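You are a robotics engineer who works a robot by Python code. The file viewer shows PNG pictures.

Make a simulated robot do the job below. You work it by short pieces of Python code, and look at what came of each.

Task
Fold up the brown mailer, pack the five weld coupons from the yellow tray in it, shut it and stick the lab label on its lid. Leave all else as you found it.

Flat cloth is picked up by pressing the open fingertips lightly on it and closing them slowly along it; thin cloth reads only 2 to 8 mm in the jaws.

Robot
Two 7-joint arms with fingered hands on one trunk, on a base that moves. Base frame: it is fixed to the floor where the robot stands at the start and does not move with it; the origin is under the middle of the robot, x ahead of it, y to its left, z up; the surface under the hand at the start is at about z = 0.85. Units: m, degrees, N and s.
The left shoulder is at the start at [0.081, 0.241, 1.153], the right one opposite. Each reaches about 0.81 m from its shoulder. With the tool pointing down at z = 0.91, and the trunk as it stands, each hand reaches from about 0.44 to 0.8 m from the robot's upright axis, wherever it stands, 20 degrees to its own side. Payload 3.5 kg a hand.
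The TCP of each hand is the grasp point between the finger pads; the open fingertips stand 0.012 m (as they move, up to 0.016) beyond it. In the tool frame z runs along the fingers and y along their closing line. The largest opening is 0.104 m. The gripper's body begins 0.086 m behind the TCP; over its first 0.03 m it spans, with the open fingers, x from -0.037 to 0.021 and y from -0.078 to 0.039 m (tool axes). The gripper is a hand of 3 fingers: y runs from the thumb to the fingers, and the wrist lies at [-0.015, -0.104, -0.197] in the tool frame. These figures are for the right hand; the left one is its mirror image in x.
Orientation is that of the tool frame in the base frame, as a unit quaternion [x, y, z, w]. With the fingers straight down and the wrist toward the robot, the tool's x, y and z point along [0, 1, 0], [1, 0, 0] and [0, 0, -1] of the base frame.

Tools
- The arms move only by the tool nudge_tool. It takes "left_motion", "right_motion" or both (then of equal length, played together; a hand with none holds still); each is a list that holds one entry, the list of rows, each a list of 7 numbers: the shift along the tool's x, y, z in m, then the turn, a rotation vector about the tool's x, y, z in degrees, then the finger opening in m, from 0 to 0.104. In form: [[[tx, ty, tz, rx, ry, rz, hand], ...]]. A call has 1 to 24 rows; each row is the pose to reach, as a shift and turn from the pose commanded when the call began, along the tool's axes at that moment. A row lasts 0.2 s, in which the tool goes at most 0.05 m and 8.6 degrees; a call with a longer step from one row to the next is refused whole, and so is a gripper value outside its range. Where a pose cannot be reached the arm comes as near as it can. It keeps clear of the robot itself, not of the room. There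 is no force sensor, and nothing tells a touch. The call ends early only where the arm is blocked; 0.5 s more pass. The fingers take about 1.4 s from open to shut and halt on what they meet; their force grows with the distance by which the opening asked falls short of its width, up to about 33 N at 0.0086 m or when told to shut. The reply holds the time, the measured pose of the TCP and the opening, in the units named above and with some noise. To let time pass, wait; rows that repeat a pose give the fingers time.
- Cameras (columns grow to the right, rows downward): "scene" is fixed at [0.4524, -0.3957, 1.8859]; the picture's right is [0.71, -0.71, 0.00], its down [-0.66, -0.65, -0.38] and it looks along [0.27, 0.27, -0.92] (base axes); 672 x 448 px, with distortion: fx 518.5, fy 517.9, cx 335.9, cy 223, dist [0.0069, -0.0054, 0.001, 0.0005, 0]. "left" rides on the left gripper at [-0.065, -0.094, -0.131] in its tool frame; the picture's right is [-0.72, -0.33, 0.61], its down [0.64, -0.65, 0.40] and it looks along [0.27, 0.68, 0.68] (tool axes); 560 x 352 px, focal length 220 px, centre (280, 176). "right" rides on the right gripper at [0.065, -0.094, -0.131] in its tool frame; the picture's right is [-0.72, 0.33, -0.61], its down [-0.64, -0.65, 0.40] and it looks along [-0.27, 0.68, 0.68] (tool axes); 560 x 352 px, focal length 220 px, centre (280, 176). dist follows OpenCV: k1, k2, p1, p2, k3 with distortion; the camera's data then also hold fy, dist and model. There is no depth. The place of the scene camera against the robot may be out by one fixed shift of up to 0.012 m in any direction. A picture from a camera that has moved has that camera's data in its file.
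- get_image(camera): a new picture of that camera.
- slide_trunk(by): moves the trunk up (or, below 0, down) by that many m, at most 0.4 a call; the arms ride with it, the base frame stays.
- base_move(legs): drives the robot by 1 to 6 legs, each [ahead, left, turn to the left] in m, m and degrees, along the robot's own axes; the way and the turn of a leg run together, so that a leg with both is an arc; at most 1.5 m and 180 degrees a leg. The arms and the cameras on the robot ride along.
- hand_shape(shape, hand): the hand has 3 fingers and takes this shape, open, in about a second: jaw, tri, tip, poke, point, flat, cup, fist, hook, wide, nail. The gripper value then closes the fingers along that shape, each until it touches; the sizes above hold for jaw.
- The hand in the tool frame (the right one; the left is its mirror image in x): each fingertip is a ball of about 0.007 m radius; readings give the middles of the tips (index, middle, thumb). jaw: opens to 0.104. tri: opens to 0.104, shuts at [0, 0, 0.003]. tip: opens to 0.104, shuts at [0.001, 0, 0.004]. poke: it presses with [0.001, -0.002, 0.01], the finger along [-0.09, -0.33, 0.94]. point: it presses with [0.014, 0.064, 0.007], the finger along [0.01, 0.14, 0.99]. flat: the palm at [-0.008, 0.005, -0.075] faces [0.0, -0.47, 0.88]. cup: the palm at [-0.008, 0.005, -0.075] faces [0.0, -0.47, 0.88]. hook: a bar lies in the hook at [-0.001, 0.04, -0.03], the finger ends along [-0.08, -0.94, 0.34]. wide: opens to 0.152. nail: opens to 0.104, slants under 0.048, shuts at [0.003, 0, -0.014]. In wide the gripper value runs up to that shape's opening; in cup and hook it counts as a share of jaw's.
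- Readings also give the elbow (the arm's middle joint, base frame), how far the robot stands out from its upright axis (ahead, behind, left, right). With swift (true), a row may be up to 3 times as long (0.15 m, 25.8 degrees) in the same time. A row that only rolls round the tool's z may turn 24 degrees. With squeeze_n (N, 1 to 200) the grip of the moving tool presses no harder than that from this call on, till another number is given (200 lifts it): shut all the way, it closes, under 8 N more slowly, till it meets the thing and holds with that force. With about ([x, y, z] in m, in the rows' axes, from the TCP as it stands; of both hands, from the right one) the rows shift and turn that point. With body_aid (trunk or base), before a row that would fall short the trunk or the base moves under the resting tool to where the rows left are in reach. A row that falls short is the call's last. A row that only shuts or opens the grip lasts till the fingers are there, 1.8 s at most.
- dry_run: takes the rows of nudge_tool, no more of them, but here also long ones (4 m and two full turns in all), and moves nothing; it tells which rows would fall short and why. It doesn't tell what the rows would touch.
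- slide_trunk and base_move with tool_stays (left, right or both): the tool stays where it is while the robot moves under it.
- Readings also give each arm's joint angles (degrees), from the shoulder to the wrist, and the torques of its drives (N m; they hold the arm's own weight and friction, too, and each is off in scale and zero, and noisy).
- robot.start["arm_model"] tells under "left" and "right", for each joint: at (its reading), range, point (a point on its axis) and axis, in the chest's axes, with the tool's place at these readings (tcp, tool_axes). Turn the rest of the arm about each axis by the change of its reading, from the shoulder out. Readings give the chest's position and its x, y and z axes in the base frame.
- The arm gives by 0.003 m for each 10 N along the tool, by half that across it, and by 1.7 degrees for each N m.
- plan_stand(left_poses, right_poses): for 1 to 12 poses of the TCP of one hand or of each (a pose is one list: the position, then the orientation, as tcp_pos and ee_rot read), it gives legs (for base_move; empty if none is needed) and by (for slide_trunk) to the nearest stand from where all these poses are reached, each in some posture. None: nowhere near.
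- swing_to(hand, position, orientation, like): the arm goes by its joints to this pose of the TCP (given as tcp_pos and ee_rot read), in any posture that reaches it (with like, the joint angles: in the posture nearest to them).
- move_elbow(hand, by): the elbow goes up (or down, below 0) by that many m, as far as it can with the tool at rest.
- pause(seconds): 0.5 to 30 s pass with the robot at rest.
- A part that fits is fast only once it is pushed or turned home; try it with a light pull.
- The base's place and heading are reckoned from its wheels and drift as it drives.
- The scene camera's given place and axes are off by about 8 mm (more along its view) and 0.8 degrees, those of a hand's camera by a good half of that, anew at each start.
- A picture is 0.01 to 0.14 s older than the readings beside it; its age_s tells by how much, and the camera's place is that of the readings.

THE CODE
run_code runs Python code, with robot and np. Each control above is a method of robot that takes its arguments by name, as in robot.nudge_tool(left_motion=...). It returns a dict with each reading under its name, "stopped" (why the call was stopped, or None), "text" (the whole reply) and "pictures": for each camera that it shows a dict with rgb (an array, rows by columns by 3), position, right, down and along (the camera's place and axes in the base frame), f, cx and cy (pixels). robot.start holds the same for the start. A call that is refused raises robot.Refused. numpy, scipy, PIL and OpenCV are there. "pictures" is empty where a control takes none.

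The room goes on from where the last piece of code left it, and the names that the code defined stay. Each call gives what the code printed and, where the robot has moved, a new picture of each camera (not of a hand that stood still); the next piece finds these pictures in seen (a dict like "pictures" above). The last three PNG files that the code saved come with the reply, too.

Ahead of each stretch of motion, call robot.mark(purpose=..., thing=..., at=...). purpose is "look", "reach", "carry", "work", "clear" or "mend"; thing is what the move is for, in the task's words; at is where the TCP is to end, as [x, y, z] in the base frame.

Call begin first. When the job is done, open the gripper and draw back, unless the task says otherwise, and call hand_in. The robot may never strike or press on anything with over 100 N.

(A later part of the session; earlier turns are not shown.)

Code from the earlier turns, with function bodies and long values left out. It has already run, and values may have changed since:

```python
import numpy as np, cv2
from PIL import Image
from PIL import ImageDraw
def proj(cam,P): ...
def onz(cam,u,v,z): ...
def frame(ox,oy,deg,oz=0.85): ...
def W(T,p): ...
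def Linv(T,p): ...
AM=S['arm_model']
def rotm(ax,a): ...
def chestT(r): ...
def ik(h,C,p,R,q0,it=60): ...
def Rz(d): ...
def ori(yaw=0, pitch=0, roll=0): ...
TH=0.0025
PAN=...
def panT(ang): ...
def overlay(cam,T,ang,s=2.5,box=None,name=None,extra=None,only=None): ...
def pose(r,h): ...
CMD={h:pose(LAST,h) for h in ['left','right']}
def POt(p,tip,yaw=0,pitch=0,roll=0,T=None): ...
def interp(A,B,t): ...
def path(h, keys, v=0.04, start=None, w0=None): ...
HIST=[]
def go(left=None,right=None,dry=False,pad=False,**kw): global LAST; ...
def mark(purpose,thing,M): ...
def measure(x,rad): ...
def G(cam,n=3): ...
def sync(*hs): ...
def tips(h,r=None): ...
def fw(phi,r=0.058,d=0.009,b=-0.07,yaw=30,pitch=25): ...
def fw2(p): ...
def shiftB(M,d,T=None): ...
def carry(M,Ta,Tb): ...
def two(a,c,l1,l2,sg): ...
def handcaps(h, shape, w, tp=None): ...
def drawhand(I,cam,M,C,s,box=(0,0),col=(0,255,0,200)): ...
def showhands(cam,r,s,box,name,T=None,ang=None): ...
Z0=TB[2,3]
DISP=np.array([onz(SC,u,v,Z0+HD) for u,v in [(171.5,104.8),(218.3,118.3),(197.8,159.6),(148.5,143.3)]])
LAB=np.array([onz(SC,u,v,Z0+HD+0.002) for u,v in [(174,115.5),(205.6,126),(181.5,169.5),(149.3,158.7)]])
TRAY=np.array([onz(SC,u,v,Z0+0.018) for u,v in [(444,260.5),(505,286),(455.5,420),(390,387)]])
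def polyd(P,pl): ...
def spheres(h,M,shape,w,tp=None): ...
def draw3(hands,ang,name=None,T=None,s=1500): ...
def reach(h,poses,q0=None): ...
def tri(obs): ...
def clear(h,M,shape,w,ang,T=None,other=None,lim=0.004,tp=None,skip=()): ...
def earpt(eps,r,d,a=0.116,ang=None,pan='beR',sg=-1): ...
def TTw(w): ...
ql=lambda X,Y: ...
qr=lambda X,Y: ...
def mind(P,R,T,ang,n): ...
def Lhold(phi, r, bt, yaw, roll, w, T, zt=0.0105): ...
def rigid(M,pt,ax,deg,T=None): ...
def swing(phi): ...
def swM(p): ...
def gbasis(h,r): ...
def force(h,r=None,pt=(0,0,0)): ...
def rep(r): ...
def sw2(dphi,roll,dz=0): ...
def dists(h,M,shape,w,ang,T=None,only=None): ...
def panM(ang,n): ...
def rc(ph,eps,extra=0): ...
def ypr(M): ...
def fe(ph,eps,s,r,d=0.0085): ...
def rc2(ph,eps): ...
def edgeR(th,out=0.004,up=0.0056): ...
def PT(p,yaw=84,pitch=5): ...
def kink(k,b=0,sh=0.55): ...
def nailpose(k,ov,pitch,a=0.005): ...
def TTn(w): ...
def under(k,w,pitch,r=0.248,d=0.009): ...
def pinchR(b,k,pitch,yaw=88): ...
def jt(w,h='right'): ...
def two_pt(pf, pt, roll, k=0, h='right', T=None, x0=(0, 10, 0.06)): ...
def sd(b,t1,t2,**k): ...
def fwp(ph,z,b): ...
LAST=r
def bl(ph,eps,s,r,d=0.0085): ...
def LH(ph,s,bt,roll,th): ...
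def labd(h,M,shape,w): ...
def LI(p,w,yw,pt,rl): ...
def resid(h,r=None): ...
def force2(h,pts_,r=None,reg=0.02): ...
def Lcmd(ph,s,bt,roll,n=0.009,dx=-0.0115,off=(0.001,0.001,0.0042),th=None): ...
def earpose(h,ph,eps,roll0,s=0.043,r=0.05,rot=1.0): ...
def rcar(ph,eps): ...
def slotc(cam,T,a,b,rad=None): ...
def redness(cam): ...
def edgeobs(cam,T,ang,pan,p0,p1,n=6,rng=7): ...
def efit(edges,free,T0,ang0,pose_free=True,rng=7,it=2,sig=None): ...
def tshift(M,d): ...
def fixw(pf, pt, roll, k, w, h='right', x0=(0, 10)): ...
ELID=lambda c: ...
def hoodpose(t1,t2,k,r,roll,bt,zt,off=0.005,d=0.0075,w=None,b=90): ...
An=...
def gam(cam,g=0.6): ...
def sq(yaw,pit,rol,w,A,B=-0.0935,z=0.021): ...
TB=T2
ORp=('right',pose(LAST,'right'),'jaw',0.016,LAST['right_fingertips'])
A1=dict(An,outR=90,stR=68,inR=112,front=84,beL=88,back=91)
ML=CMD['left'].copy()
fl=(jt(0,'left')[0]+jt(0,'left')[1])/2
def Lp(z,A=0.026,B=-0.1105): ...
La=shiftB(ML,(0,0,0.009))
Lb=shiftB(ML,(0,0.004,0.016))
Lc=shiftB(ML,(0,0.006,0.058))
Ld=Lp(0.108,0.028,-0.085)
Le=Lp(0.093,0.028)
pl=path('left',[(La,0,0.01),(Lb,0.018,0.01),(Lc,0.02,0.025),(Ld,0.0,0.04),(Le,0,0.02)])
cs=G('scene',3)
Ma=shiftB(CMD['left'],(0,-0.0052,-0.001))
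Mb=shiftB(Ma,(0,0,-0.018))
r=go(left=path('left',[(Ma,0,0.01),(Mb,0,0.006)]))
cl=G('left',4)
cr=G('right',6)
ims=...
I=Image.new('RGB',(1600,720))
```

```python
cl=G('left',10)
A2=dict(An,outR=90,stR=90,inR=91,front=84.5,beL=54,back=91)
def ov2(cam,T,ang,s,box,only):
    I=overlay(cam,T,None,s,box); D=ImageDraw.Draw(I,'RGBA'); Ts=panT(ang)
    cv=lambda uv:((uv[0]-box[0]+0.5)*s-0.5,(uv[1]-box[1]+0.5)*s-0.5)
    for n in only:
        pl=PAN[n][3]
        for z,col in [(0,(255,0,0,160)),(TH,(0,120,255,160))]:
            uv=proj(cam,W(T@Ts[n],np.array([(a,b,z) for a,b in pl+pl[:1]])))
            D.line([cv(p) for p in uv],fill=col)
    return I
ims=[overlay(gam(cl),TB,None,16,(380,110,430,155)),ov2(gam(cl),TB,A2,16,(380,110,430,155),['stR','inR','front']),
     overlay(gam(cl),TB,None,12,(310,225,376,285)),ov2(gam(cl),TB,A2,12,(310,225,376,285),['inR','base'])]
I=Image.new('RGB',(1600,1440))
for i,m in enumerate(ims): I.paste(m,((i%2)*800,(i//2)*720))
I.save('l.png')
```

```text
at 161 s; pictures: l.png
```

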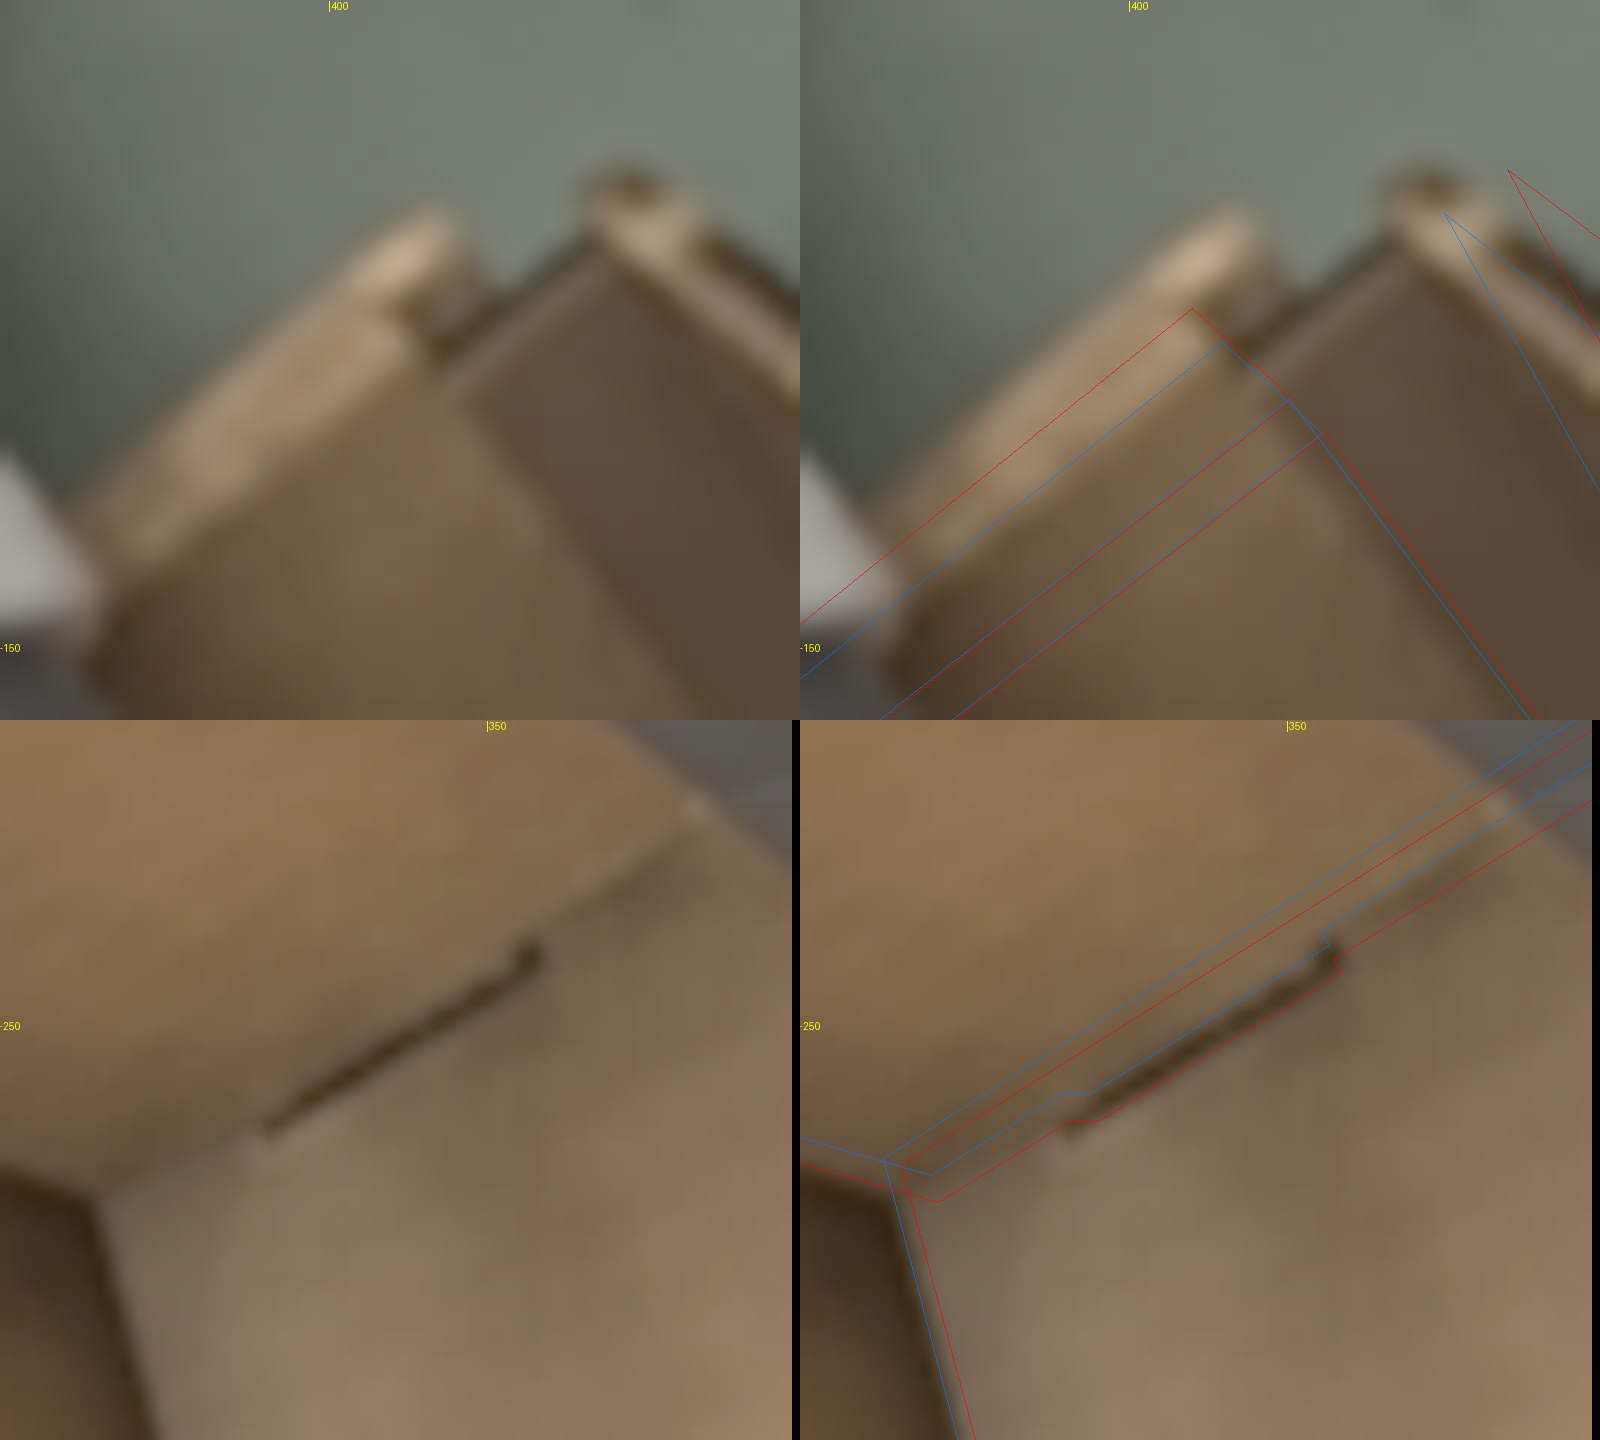

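```python
Mr=shiftB(CMD['right'],(0.0015,-0.0005,0.0078))
Ml=shiftB(CMD['left'],(0,0.002,-0.003))
mark('work','right side wall of the mailer',Mr)
r=go(right=[(Mr,0.0),(Mr,0.008),(Mr,0.014),(Mr,0.022)],left=[(Ml,0)]*4)
print(tips('left'),tips('right')); print(len(r['text']))
cl=G('left',8); cr=G('right',6)
ims=[overlay(gam(cl),TB,None,16,(380,110,430,155)),overlay(gam(cr),TB,None,16,(280,135,330,180)),
     overlay(gam(cl),TB,None,12,(310,225,376,285)),overlay(gam(cl),TB,None,3.6,(250,100,470,300))]
I=Image.new('RGB',(1600,1440))
for i,m in enumerate(ims): I.paste(m,((i%2)*800,(i//2)*720))
I.save('l.png')
```

```text
t 162.2 stopped None
  left box [ 0.0253 -0.1078  0.0849] err mm [ 0.3 -1.7 15.4] deg 0.9 w 0.0003 jaw q [58.5, 3.5, -55.2, 82.0, 53.9, -61.9, -21.6]
     tips [[-0.0065, 0.0031, 0.0038], [0.0107, 0.0012, 0.0014], [0.0006, 0.0001, 0.0008]] tq [3.21, 0.62, -1.43, -2.31, -0.56, -1.93, -0.2] elbow [-0.127  0.266  0.188]
  right box [-0.0384 -0.1142  0.0169] err mm [-0.6 -0.1 -0.9] deg 0.2 w 0.0211 jaw q [90.5, 41.6, -109.2, 93.3, 119.5, -44.5, -64.4]
     tips [[0.0017, 0.0144, 0.002], [-0.0111, 0.0151, 0.0017], [-0.0001, -0.0122, 0.0007]] tq [16.09, 0.06, 5.92, 0.98, 0.1, 0.27, 0.31] elbow [-0.216 -0.387  0.325]
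  TEXT: ["left joints allow a turn about the tool's z of: [60.0, -80.0]", "right joints allow a turn about the tool's z of: [20.0, -50.0]"]
  force L [  1.1  -1.1 -21.5] R [ 0.1 -0.2 -1.1]
[[ 0.01983432 -0.11232841  0.08088657]
 [ 0.03619133 -0.1078928   0.08512726]
 [ 0.0260575  -0.10799769  0.08419216]] [[-0.04016143 -0.09976478  0.01484924]
 [-0.02736333 -0.09902678  0.01513937]
 [-0.03828274 -0.1263569   0.01619816]]
1189
at 162 s; pictures: scene, right, l.png
```

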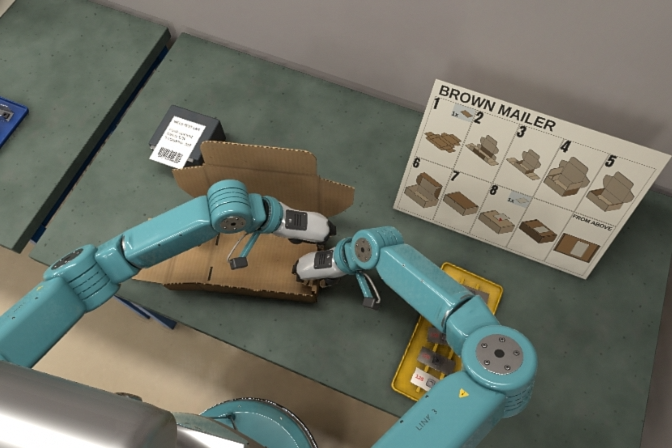

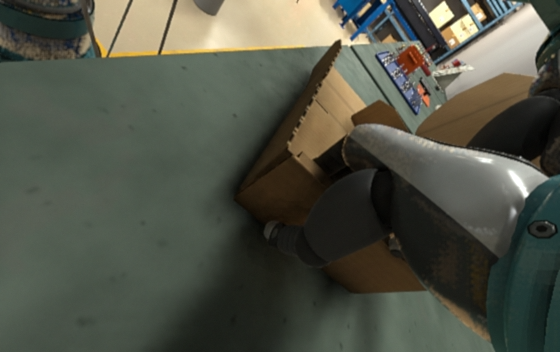

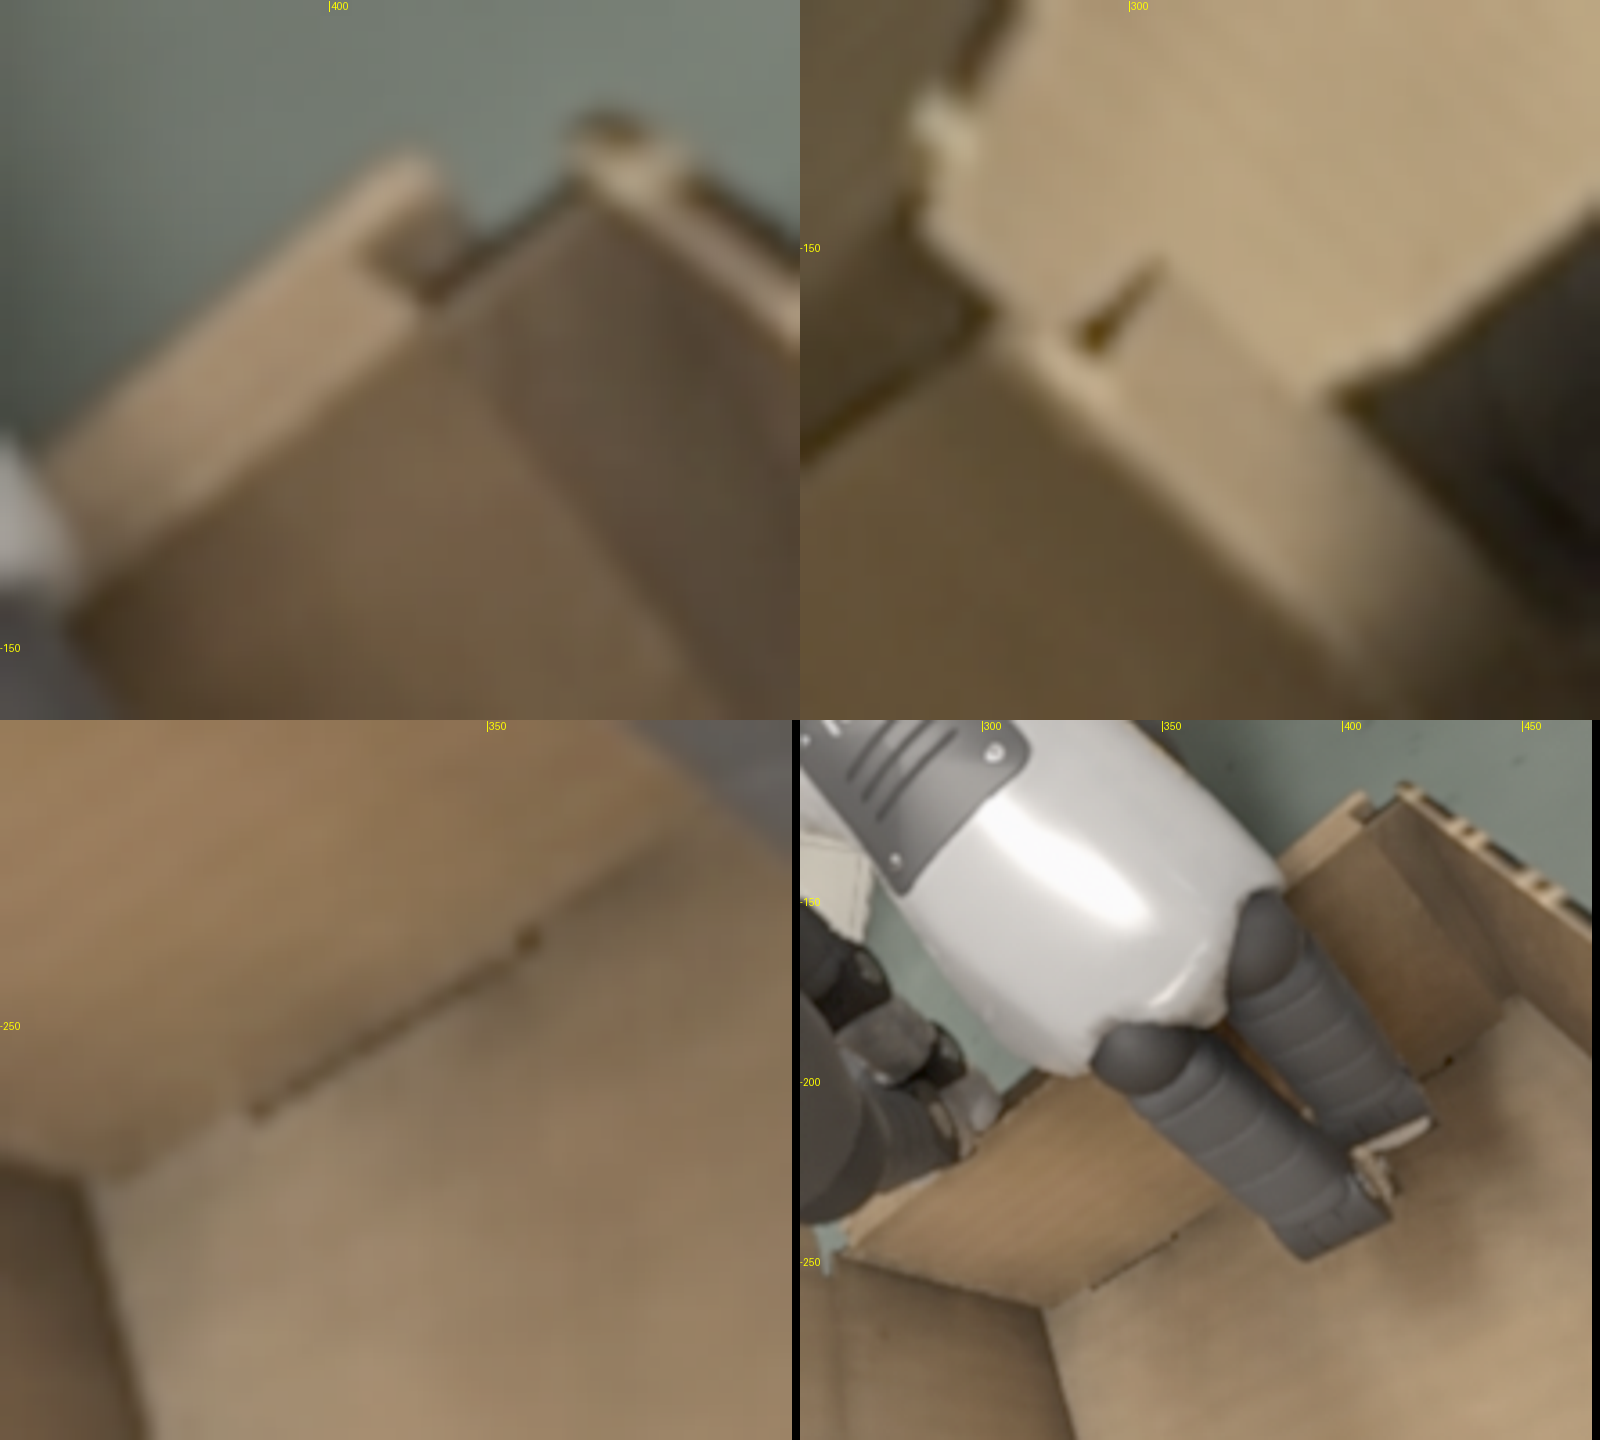

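```python
cs=G('scene',5)
overlay(cs,TB,dict(A2,back=84),3,(0,120,400,420),'s.png')
print(np.round(Linv(TB,DISP),3),np.round(Linv(TB,LAB),3),np.round(Linv(TB,TRAY),3))
```

```text
[[0.309 0.257 0.076]
 [0.287 0.147 0.076]
 [0.18  0.168 0.076]
 [0.206 0.281 0.076]] [[0.281 0.243 0.078]
 [0.263 0.169 0.078]
 [0.151 0.195 0.078]
 [0.168 0.268 0.078]] [[ 0.04  -0.368  0.018]
 [ 0.001 -0.493  0.018]
 [-0.265 -0.401  0.018]
 [-0.223 -0.278  0.018]]
at 162 s; pictures: s.png
```

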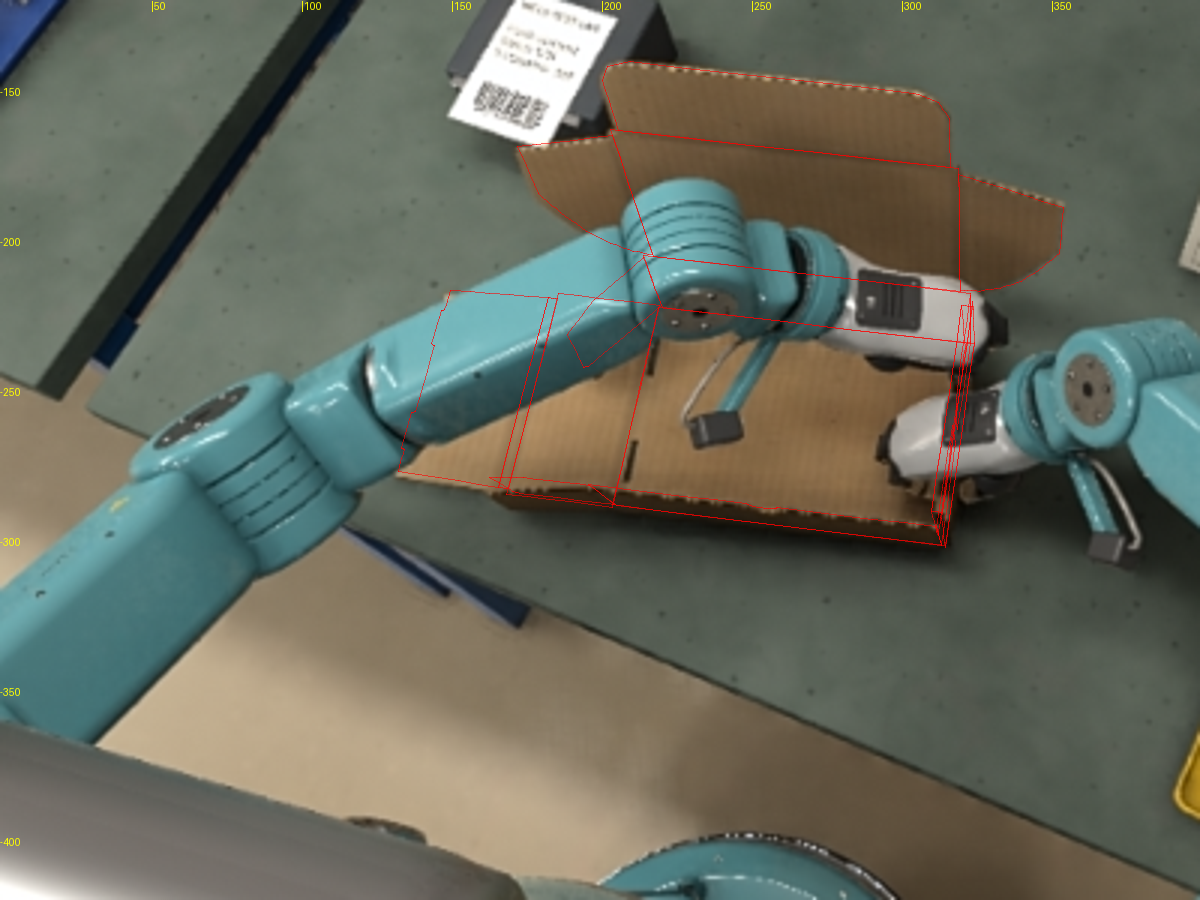

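```python
E=np.array([onz(cs,u,v,Z0) for u,v in [(29.5,256),(113,293),(176,322),(245,352),(400,420)]])
print(np.round(Linv(TB,E),4))
def PL(p,tip,spin,lean,T=None,yaw=0):
    T=TB if T is None else T
    M=np.eye(4); M[:3,:3]=T[:3,:3]@Rz(yaw)@rotm([1,0,0],np.radians(-lean))@ori(spin); M[:3,3]=W(T,p)-M[:3,:3]@np.asarray(tip,float); return M
def show(h,M):
    q,ep,er,mg,pts=ik(h,chestT(LAST),M[:3,3],M[:3,:3],LAST[h+'_joint angles'],80)
    return np.round(q).astype(int).tolist(),'err',round(ep*1000),round(er),'mg',round(mg),'wrist',np.round(Linv(TB,W(M,[0.015 if h=='left' else -0.015,-0.104,-0.197])),3).tolist(),'elb',np.round(Linv(TB,pts[3]),3).tolist()
ti=jt(0.0,'left')[0]
print(np.round(Linv(TB,PL((0,0,0),(0,0,-1),0,70)[:3,3]),2))
for p,sp,le in [((-0.06,0.25,0.02),0,70),((-0.11,0.25,-0.01),0,70),((-0.11,0.25,-0.01),-20,70),((-0.11,0.25,-0.01),-90,70),((-0.11,0.25,0.0),-90,50),((-0.10,0.12,0.12),-90,55),((-0.10,0.12,0.12),0,60),((-0.10,0.1,0.02),-90,0),((-0.15,0.16,0.05),-45,30)]:
    print(p,sp,le,*show('left',PL(p,ti,sp,le)))
tmr=jt(0.05)[1]
for p,sp,le in [((0.03,0.14,0.07),0,-60),((-0.03,0.14,0.07),0,-60),((-0.03,0.11,0.07),0,-60),((-0.03,0.10,0.01),0,0),((-0.03,0.0,0.01),90,0),((-0.04,0.11,0.08),90,-10)]:
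    print(p,sp,le,*show('right',PL(p,tmr,sp,le)))
print(AM['left']['range'])
```

```text
[[-0.0507  0.4923  0.    ]
 [-0.1068  0.2962  0.    ]
 [-0.1492  0.1547  0.    ]
 [-0.1902  0.007   0.    ]
 [-0.2769 -0.3025  0.    ]]
[ 0.   -0.94 -0.34]
(-0.06, 0.25, 0.02) 0 70 [-19, 27, 13, 109, 102, -47, -2] err 0 0 mg 35 wrist [-0.172, 0.446, 0.069] elb [-0.448, 0.455, 0.111]
(-0.11, 0.25, -0.01) 0 70 [-26, 19, 17, 108, 103, -52, -12] err 0 0 mg 36 wrist [-0.221, 0.446, 0.039] elb [-0.492, 0.424, 0.11]
(-0.11, 0.25, -0.01) -20 70 [-18, 12, 23, 97, 110, -69, -38] err 0 0 mg 35 wrist [-0.208, 0.459, 0.004] elb [-0.466, 0.386, 0.085]
(-0.11, 0.25, -0.01) -90 70 [8, 27, 1, 61, 132, -104, -112] err 0 0 mg 11 wrist [-0.089, 0.477, -0.046] elb [-0.327, 0.432, 0.093]
(-0.11, 0.25, 0.0) -90 50 [-1, 33, 4, 86, 121, -88, -99] err 0 0 mg 27 wrist [-0.089, 0.476, 0.044] elb [-0.361, 0.468, 0.11]
(-0.1, 0.12, 0.12) -90 55 [5, 25, -2, 112, 113, -71, -73] err 0 0 mg 32 wrist [-0.079, 0.349, 0.144] elb [-0.342, 0.425, 0.088]
(-0.1, 0.12, 0.12) 0 60 [-14, 34, -8, 144, 41, -46, 61] err 4 1 mg 0 wrist [-0.212, 0.305, 0.202] elb [-0.417, 0.473, 0.116]
(-0.1, 0.1, 0.02) -90 0 [46, 42, -58, 120, 68, -66, -21] err 0 0 mg 24 wrist [-0.079, 0.212, 0.221] elb [-0.193, 0.465, 0.186]
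(-0.15, 0.16, 0.05) -45 30 [-14, 66, -22, 141, 42, -22, 24] err 0 0 mg 3 wrist [-0.214, 0.342, 0.177] elb [-0.364, 0.573, 0.229]
(0.03, 0.14, 0.07) 0 -60 [96, 12, -129, 103, 157, 36, 13] err 0 0 mg 7 wrist [-0.106, -0.036, 0.167] elb [-0.142, -0.252, 0.342]
(-0.03, 0.14, 0.07) 0 -60 [92, 15, -126, 115, 161, 46, 2] err 0 0 mg 3 wrist [-0.166, -0.036, 0.167] elb [-0.15, -0.271, 0.319]
(-0.03, 0.11, 0.07) 0 -60 [92, 21, -127, 118, 158, 44, 2] err 0 0 mg 6 wrist [-0.166, -0.066, 0.167] elb [-0.162, -0.3, 0.321]
(-0.03, 0.1, 0.01) 0 0 [75, 0, -100, 102, 30, -91, 99] err 0 0 mg 23 wrist [-0.167, 0.096, 0.211] elb [-0.156, -0.182, 0.244]
(-0.03, 0.0, 0.01) 90 0 [71, 33, -83, 94, 93, -56, -45] err 0 0 mg 50 wrist [-0.026, -0.137, 0.211] elb [-0.21, -0.345, 0.249]
(-0.04, 0.11, 0.08) 90 -10 [75, 23, -83, 96, 94, -49, -34] err 0 0 mg 46 wrist [-0.036, -0.059, 0.254] elb [-0.178, -0.301, 0.26]
[[-66.0, 170.0], [-23.0, 147.0], [-147.0, 147.0], [2.0, 144.0], [-164.0, 164.0], [-115.0, 115.0], [-172.0, 172.0]]
at 162 s; pictures: none, as the robot has not moved
```

```python
La=shiftB(CMD['left'],(0,-0.001,0.022)); Lb=shiftB(La,(-0.012,0.035,0.022))
mark('clear','top of the right side wall of the mailer',Lb)
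r=go(left=path('left',[(La,0,0.012),(Lb,0,0.04)]))
cs=G('scene',4); cl=G('left',6); cr=G('right',6)
A3=dict(A2,back=84,front=84)
overlay(gam(cl),TB,None,5,(230,70,490,290),'l.png')
overlay(gam(cr),TB,A3,4,(220,40,480,310),'r.png')
```

```text
t 163.5 stopped None
  left box [ 0.0121 -0.0716  0.1168] err mm [-0.9  0.5  3.3] deg 0.1 w 0.0003 jaw q [58.7, 9.5, -52.9, 93.7, 55.5, -68.7, -16.7]
     tips [[-0.007, 0.0023, 0.0044], [0.0107, 0.0014, 0.0035], [0.0023, -0.0007, 0.0009]] tq [12.56, -3.06, 5.03, 3.25, 0.18, 0.53, 0.04] elbow [-0.125  0.294  0.19 ]
  right box [-0.0368 -0.1151  0.0168] err mm [ 0.9 -1.  -1. ] deg 0.2 w 0.0218 jaw q [90.5, 41.7, -109.1, 93.4, 119.5, -44.5, -64.4]
     tips [[0.0059, 0.0184, 0.0038], [-0.0113, 0.0187, 0.0039], [0.0, -0.0199, 0.0029]] tq [15.58, 0.12, 5.74, 0.83, 0.11, 0.32, 0.33] elbow [-0.216 -0.387  0.325]
  TEXT: ["left joints allow a turn about the tool's z of: [90.0, -100.0]"]
  force L [-0.6  0.9  0.2] R [ 0.3  0.1 -2. ]
at 164 s; pictures: scene, left, l.png, r.png
```

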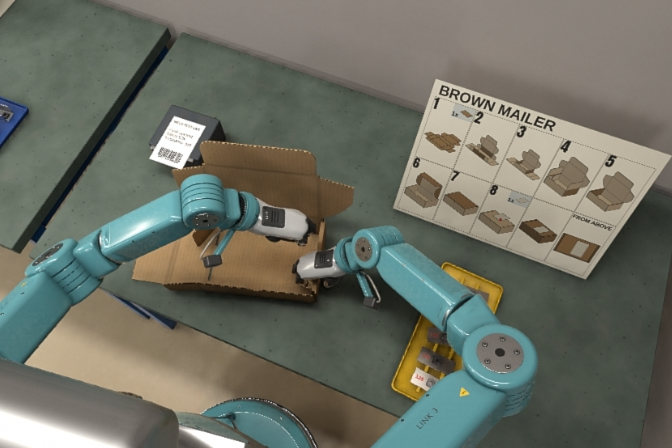

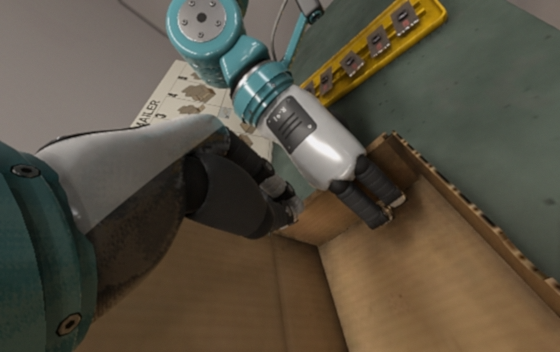

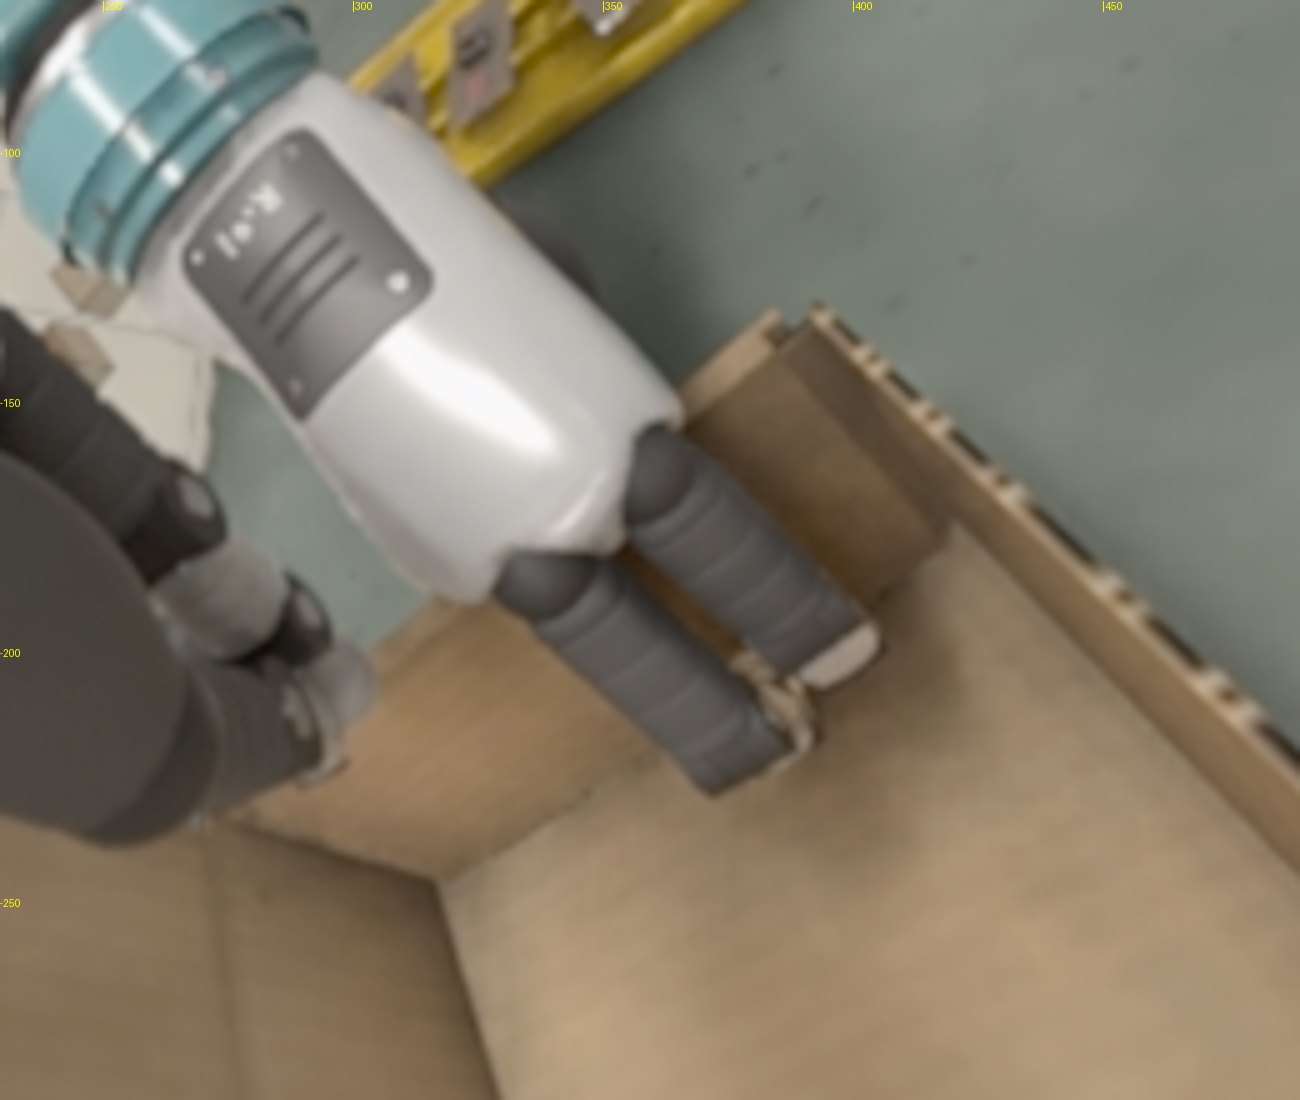

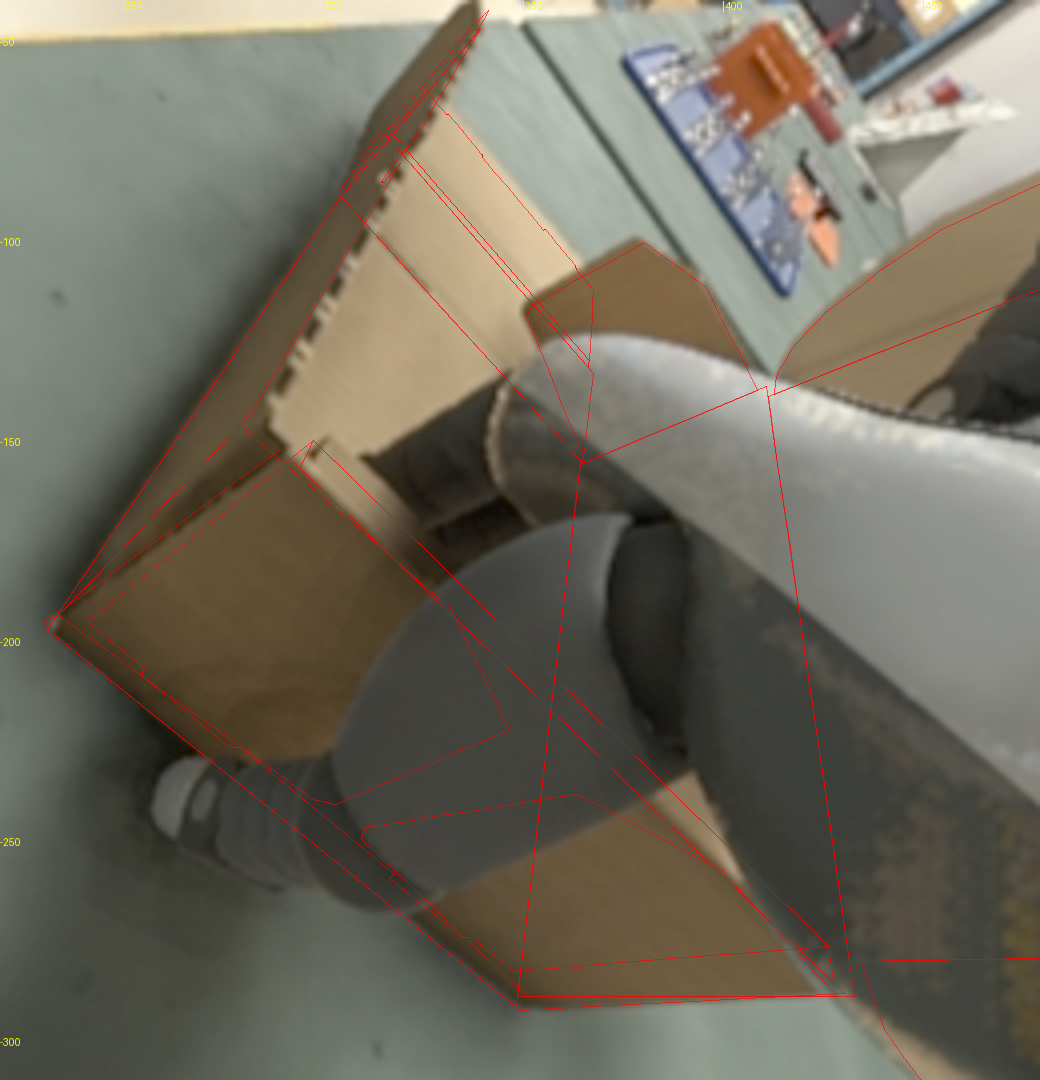

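```python
sync('left')
Ew=E[:,:2]; c0=Ew.mean(0); u=np.linalg.svd(Ew-c0)[2][0]; nE=np.array([u[1],-u[0]]); 
if nE@(TB[:2,3]-c0)>0: nE=-nE
print('res',np.round((Ew-c0)@nE,4))
def outE(P): return (np.asarray(P)[...,:2]-c0)@nE
def bench(h,M,shape,w,tp=None):
    P,R,N=spheres(h,M,shape,w,tp); d=np.hypot(outE(P).clip(0),(P[:,2]-Z0).clip(0))-R; i=d.argmin(); return N[i],round(d[i]*1000)
for dA in (-0.06,-0.065,-0.07):
    T3=TB@frame(dA,0.008,3,0); print(dA,np.round(outE(W(T3,[(-0.0685,0.266,0),(-0.074,0.1145,0),(-0.054,0.246,0),(-0.012,0.243,0)])),4))
T3=TB@frame(-0.066,0.008,3,0)
TIL=np.array([-0.0065,0.002,0.004]); TML=np.array([0.0105,0.0015,0.0035]); TPL=[TIL,TML,[0.001,-0.002,0.002]]
A3=dict(front=84,back=84,lid=-1,feR=90,beR=90,outR=90,stR=90,inR=91,beL=54,feL=-8)
for sp,le,yw in [(-15,70,25),(-15,70,35),(0,70,35),(-25,75,35),(-30,80,30)]:
    M=PL((-0.054,0.246,-0.010),TIL,sp,le,T3,yw)
    print(sp,le,yw,bench('left',M,'jaw',0,TPL),clear('left',M,'jaw',0,A3,T=T3,tp=TPL,skip=('table',),lim=0.006),*show('left',M))
```

```text
res [-0.0007 -0.0005  0.0015  0.0005 -0.0009]
-0.06 [ 0.0266 -0.0173  0.0064 -0.0343]
-0.065 [ 0.0314 -0.0125  0.0112 -0.0295]
-0.07 [ 0.0362 -0.0077  0.016  -0.0247]
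-15 70 25 (np.str_('index1'), 5) index2|inL:-7 index1|inL:-3 thumb2|inL:3 thumb1|inL:5 index3|inL:5 [-29, 57, -33, 114, 69, 42, 28] err 0 0 mg 30 wrist [-0.315, 0.387, 0.013] elb [-0.429, 0.554, 0.206]
-15 70 35 (np.str_('index1'), 5) index2|inL:-8 index1|inL:-3 thumb2|inL:4 thumb1|inL:6 [-42, 31, -11, 116, 51, 26, 32] err 0 0 mg 24 wrist [-0.336, 0.353, 0.013] elb [-0.534, 0.472, 0.171]
0 70 35 (np.str_('index1'), 5) index2|inL:-6 index1|inL:-2 thumb2|inL:2 thumb1|inL:4 [-46, 15, -1, 123, 40, 6, 48] err 0 0 mg 20 wrist [-0.337, 0.34, 0.039] elb [-0.578, 0.406, 0.165]
-25 75 35 (np.str_('middle1'), 5) index2|inL:-7 index1|inL:-3 [-28, 48, -35, 107, 61, 53, 25] err 0 0 mg 37 wrist [-0.331, 0.363, -0.02] elb [-0.451, 0.525, 0.174]
-30 80 30 (np.str_('middle1'), 2) index2|inL:-5 index1|inL:-2 [-16, 53, -48, 99, 57, 63, 32] err 0 0 mg 45 wrist [-0.315, 0.383, -0.046] elb [-0.408, 0.534, 0.172]
at 164 s; pictures: none, as the robot has not moved
```

```python
TB0=TB.copy()
W1=PL((0.005,0.09,0.125),TIL,-78,18,T3,0); W2=PL((-0.005,0.205,0.105),TIL,-55,38,T3,8)
W3=PL((-0.012,0.243,0.026),TML,-15,55,T3,28); W4=PL((-0.012,0.243,0.0015),TML,-15,55,T3,28)
plL=path('left',[(W1,0,0.045),(W2,0,0.045),(W3,0,0.04)]); n1=len(plL); plL+=path('left',[(W4,0,0.008)],start=W3)
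R0=CMD['right'].copy(); R1=T3@np.linalg.inv(TB0)@R0
plR=[(R0,0.008),(R0,0.0),(R0,0.0)]+[(interp(R0,R1,t),0.0) for t in (0.08,0.22,0.4,0.6,0.78,0.92,1.0)]
plR+=[plR[-1]]*(len(plL)-len(plR)); print(n1,len(plL))
for (M,w),(Mr,_) in zip(plL,plR):
    T=Mr@np.linalg.inv(R0)@TB0
    print(np.round(Linv(T,M[:3,3]),3),clear('left',M,'jaw',0,A3,T=T,tp=TPL,other=('right',Mr,'jaw',0.008),lim=0.015))
print(reach('left',[p[0] for p in plL]),reach('right',[p[0] for p in plR]))
r=go(left=plL,right=plR,dry=True)
```

```text
17 21
[-0.002 -0.037  0.119] 
[-0.017 -0.002  0.121] 
[-0.031  0.033  0.123] 
[-0.04   0.067  0.126] 
[-0.044  0.102  0.128] 
[-0.035  0.124  0.123] 
[-0.023  0.146  0.119] 
[-0.013  0.167  0.114] 
[-0.005  0.19   0.109] 
[-0.002  0.212  0.105] 
[-0.004  0.216  0.095] 
[-0.005  0.22   0.085] 
[-0.007  0.224  0.075] 
[-0.009  0.227  0.066] 
[-0.011  0.231  0.056] 
[-0.013  0.235  0.046] 
[-0.014  0.239  0.036] 
[-0.014  0.239  0.03 ] middle1|inL:10 middle1|table:13
[-0.014  0.239  0.024] middle1|inL:4 middle1|table:7 thumb1|inL:11 middle2|inL:12 thumb1|table:13 middle2|table:14
[-0.014  0.239  0.018] middle1|inL:-2 middle1|table:0 thumb1|inL:5 middle2|inL:6 thumb1|table:7 middle2|table:8 index1|inL:11 thumb2|inL:12 index1|table:14 thumb2|table:14
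[-0.014  0.239  0.011] middle1|inL:-8 middle1|table:-6 thumb1|inL:-1 middle2|inL:-0 thumb1|table:1 middle2|table:2 index1|inL:5 thumb2|inL:6 index1|table:8 thumb2|table:8 index2|inL:14
[40, 34, 27, 22, 17, 14, 12, 11, 11, 11, 10, 10, 9, 9, 9, 8, 8, 10, 11, 12, 13] [50, 50, 50, 49, 47, 44, 41, 39, 37, 36, 36, 36, 36, 36, 36, 36, 36, 36, 36, 36, 36]
21 rows; every row is in reach
left fingertips at the last pose, as now bent (base frame): [[0.375, 0.09, 0.864], [0.366, 0.096, 0.851], [0.367, 0.091, 0.858]]
right fingertips at the last pose, as now bent (base frame): [[0.569, -0.179, 0.865], [0.582, -0.167, 0.865], [0.598, -0.202, 0.866]]
at 164 s; pictures: scene
```

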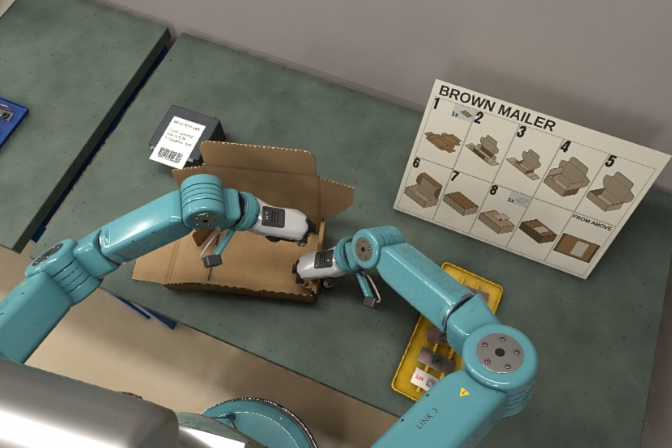

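```python
mark('carry','brown mailer, so that its left panel overhangs the bench edge',R1)
r=go(left=plL[:n1],right=plR[:n1],squeeze_n=200)
cs=G('scene',4); cl=G('left',4); cr=G('right',4)
overlay(cs,T3,A3,4,(90,150,370,370),'s.png')
overlay(gam(cl,0.8),T3,A3,2.5,None,'l.png')
overlay(gam(cr,0.8),T3,A3,4,(220,20,480,310),'r.png')
```

```text
t 168.8 stopped None
  left box [-0.0913  0.2448  0.0346] err mm [ 1.6 -0.8 -1.4] deg 0.3 w 0.0003 jaw q [-36.7, 10.7, 10.5, 135.2, 45.6, -25.6, 24.2]
     tips [[-0.0071, -0.0031, 0.0018], [0.0087, 0.0037, 0.0041], [-0.0006, 0.0068, -0.0018]] tq [-1.75, 1.66, 2.01, 5.7, 0.24, 0.76, -0.03] elbow [-0.552  0.382  0.129]
  right box [-0.0986 -0.1097  0.0175] err mm [-0.9 -1.8 -0.3] deg 0.3 w 0.007 jaw q [92.9, 47.5, -114.0, 108.2, 112.4, -39.0, -57.8]
     tips [[0.0061, 0.011, 0.0031], [-0.0111, 0.0109, 0.0036], [0.0004, -0.0071, 0.0025]] tq [14.69, 0.48, 5.52, 1.75, 0.06, 0.28, 0.22] elbow [-0.239 -0.406  0.334]
  TEXT: ["left joints allow a turn about the tool's z of: [270.0, -10.0]", "right joints allow a turn about the tool's z of: [20.0, -160.0]"]
  force L [ 3.5 -0.  -2. ] R [ 0.2 -0.8 -0.8]
at 169 s; pictures: scene, right, left, s.png, l.png, r.png
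```

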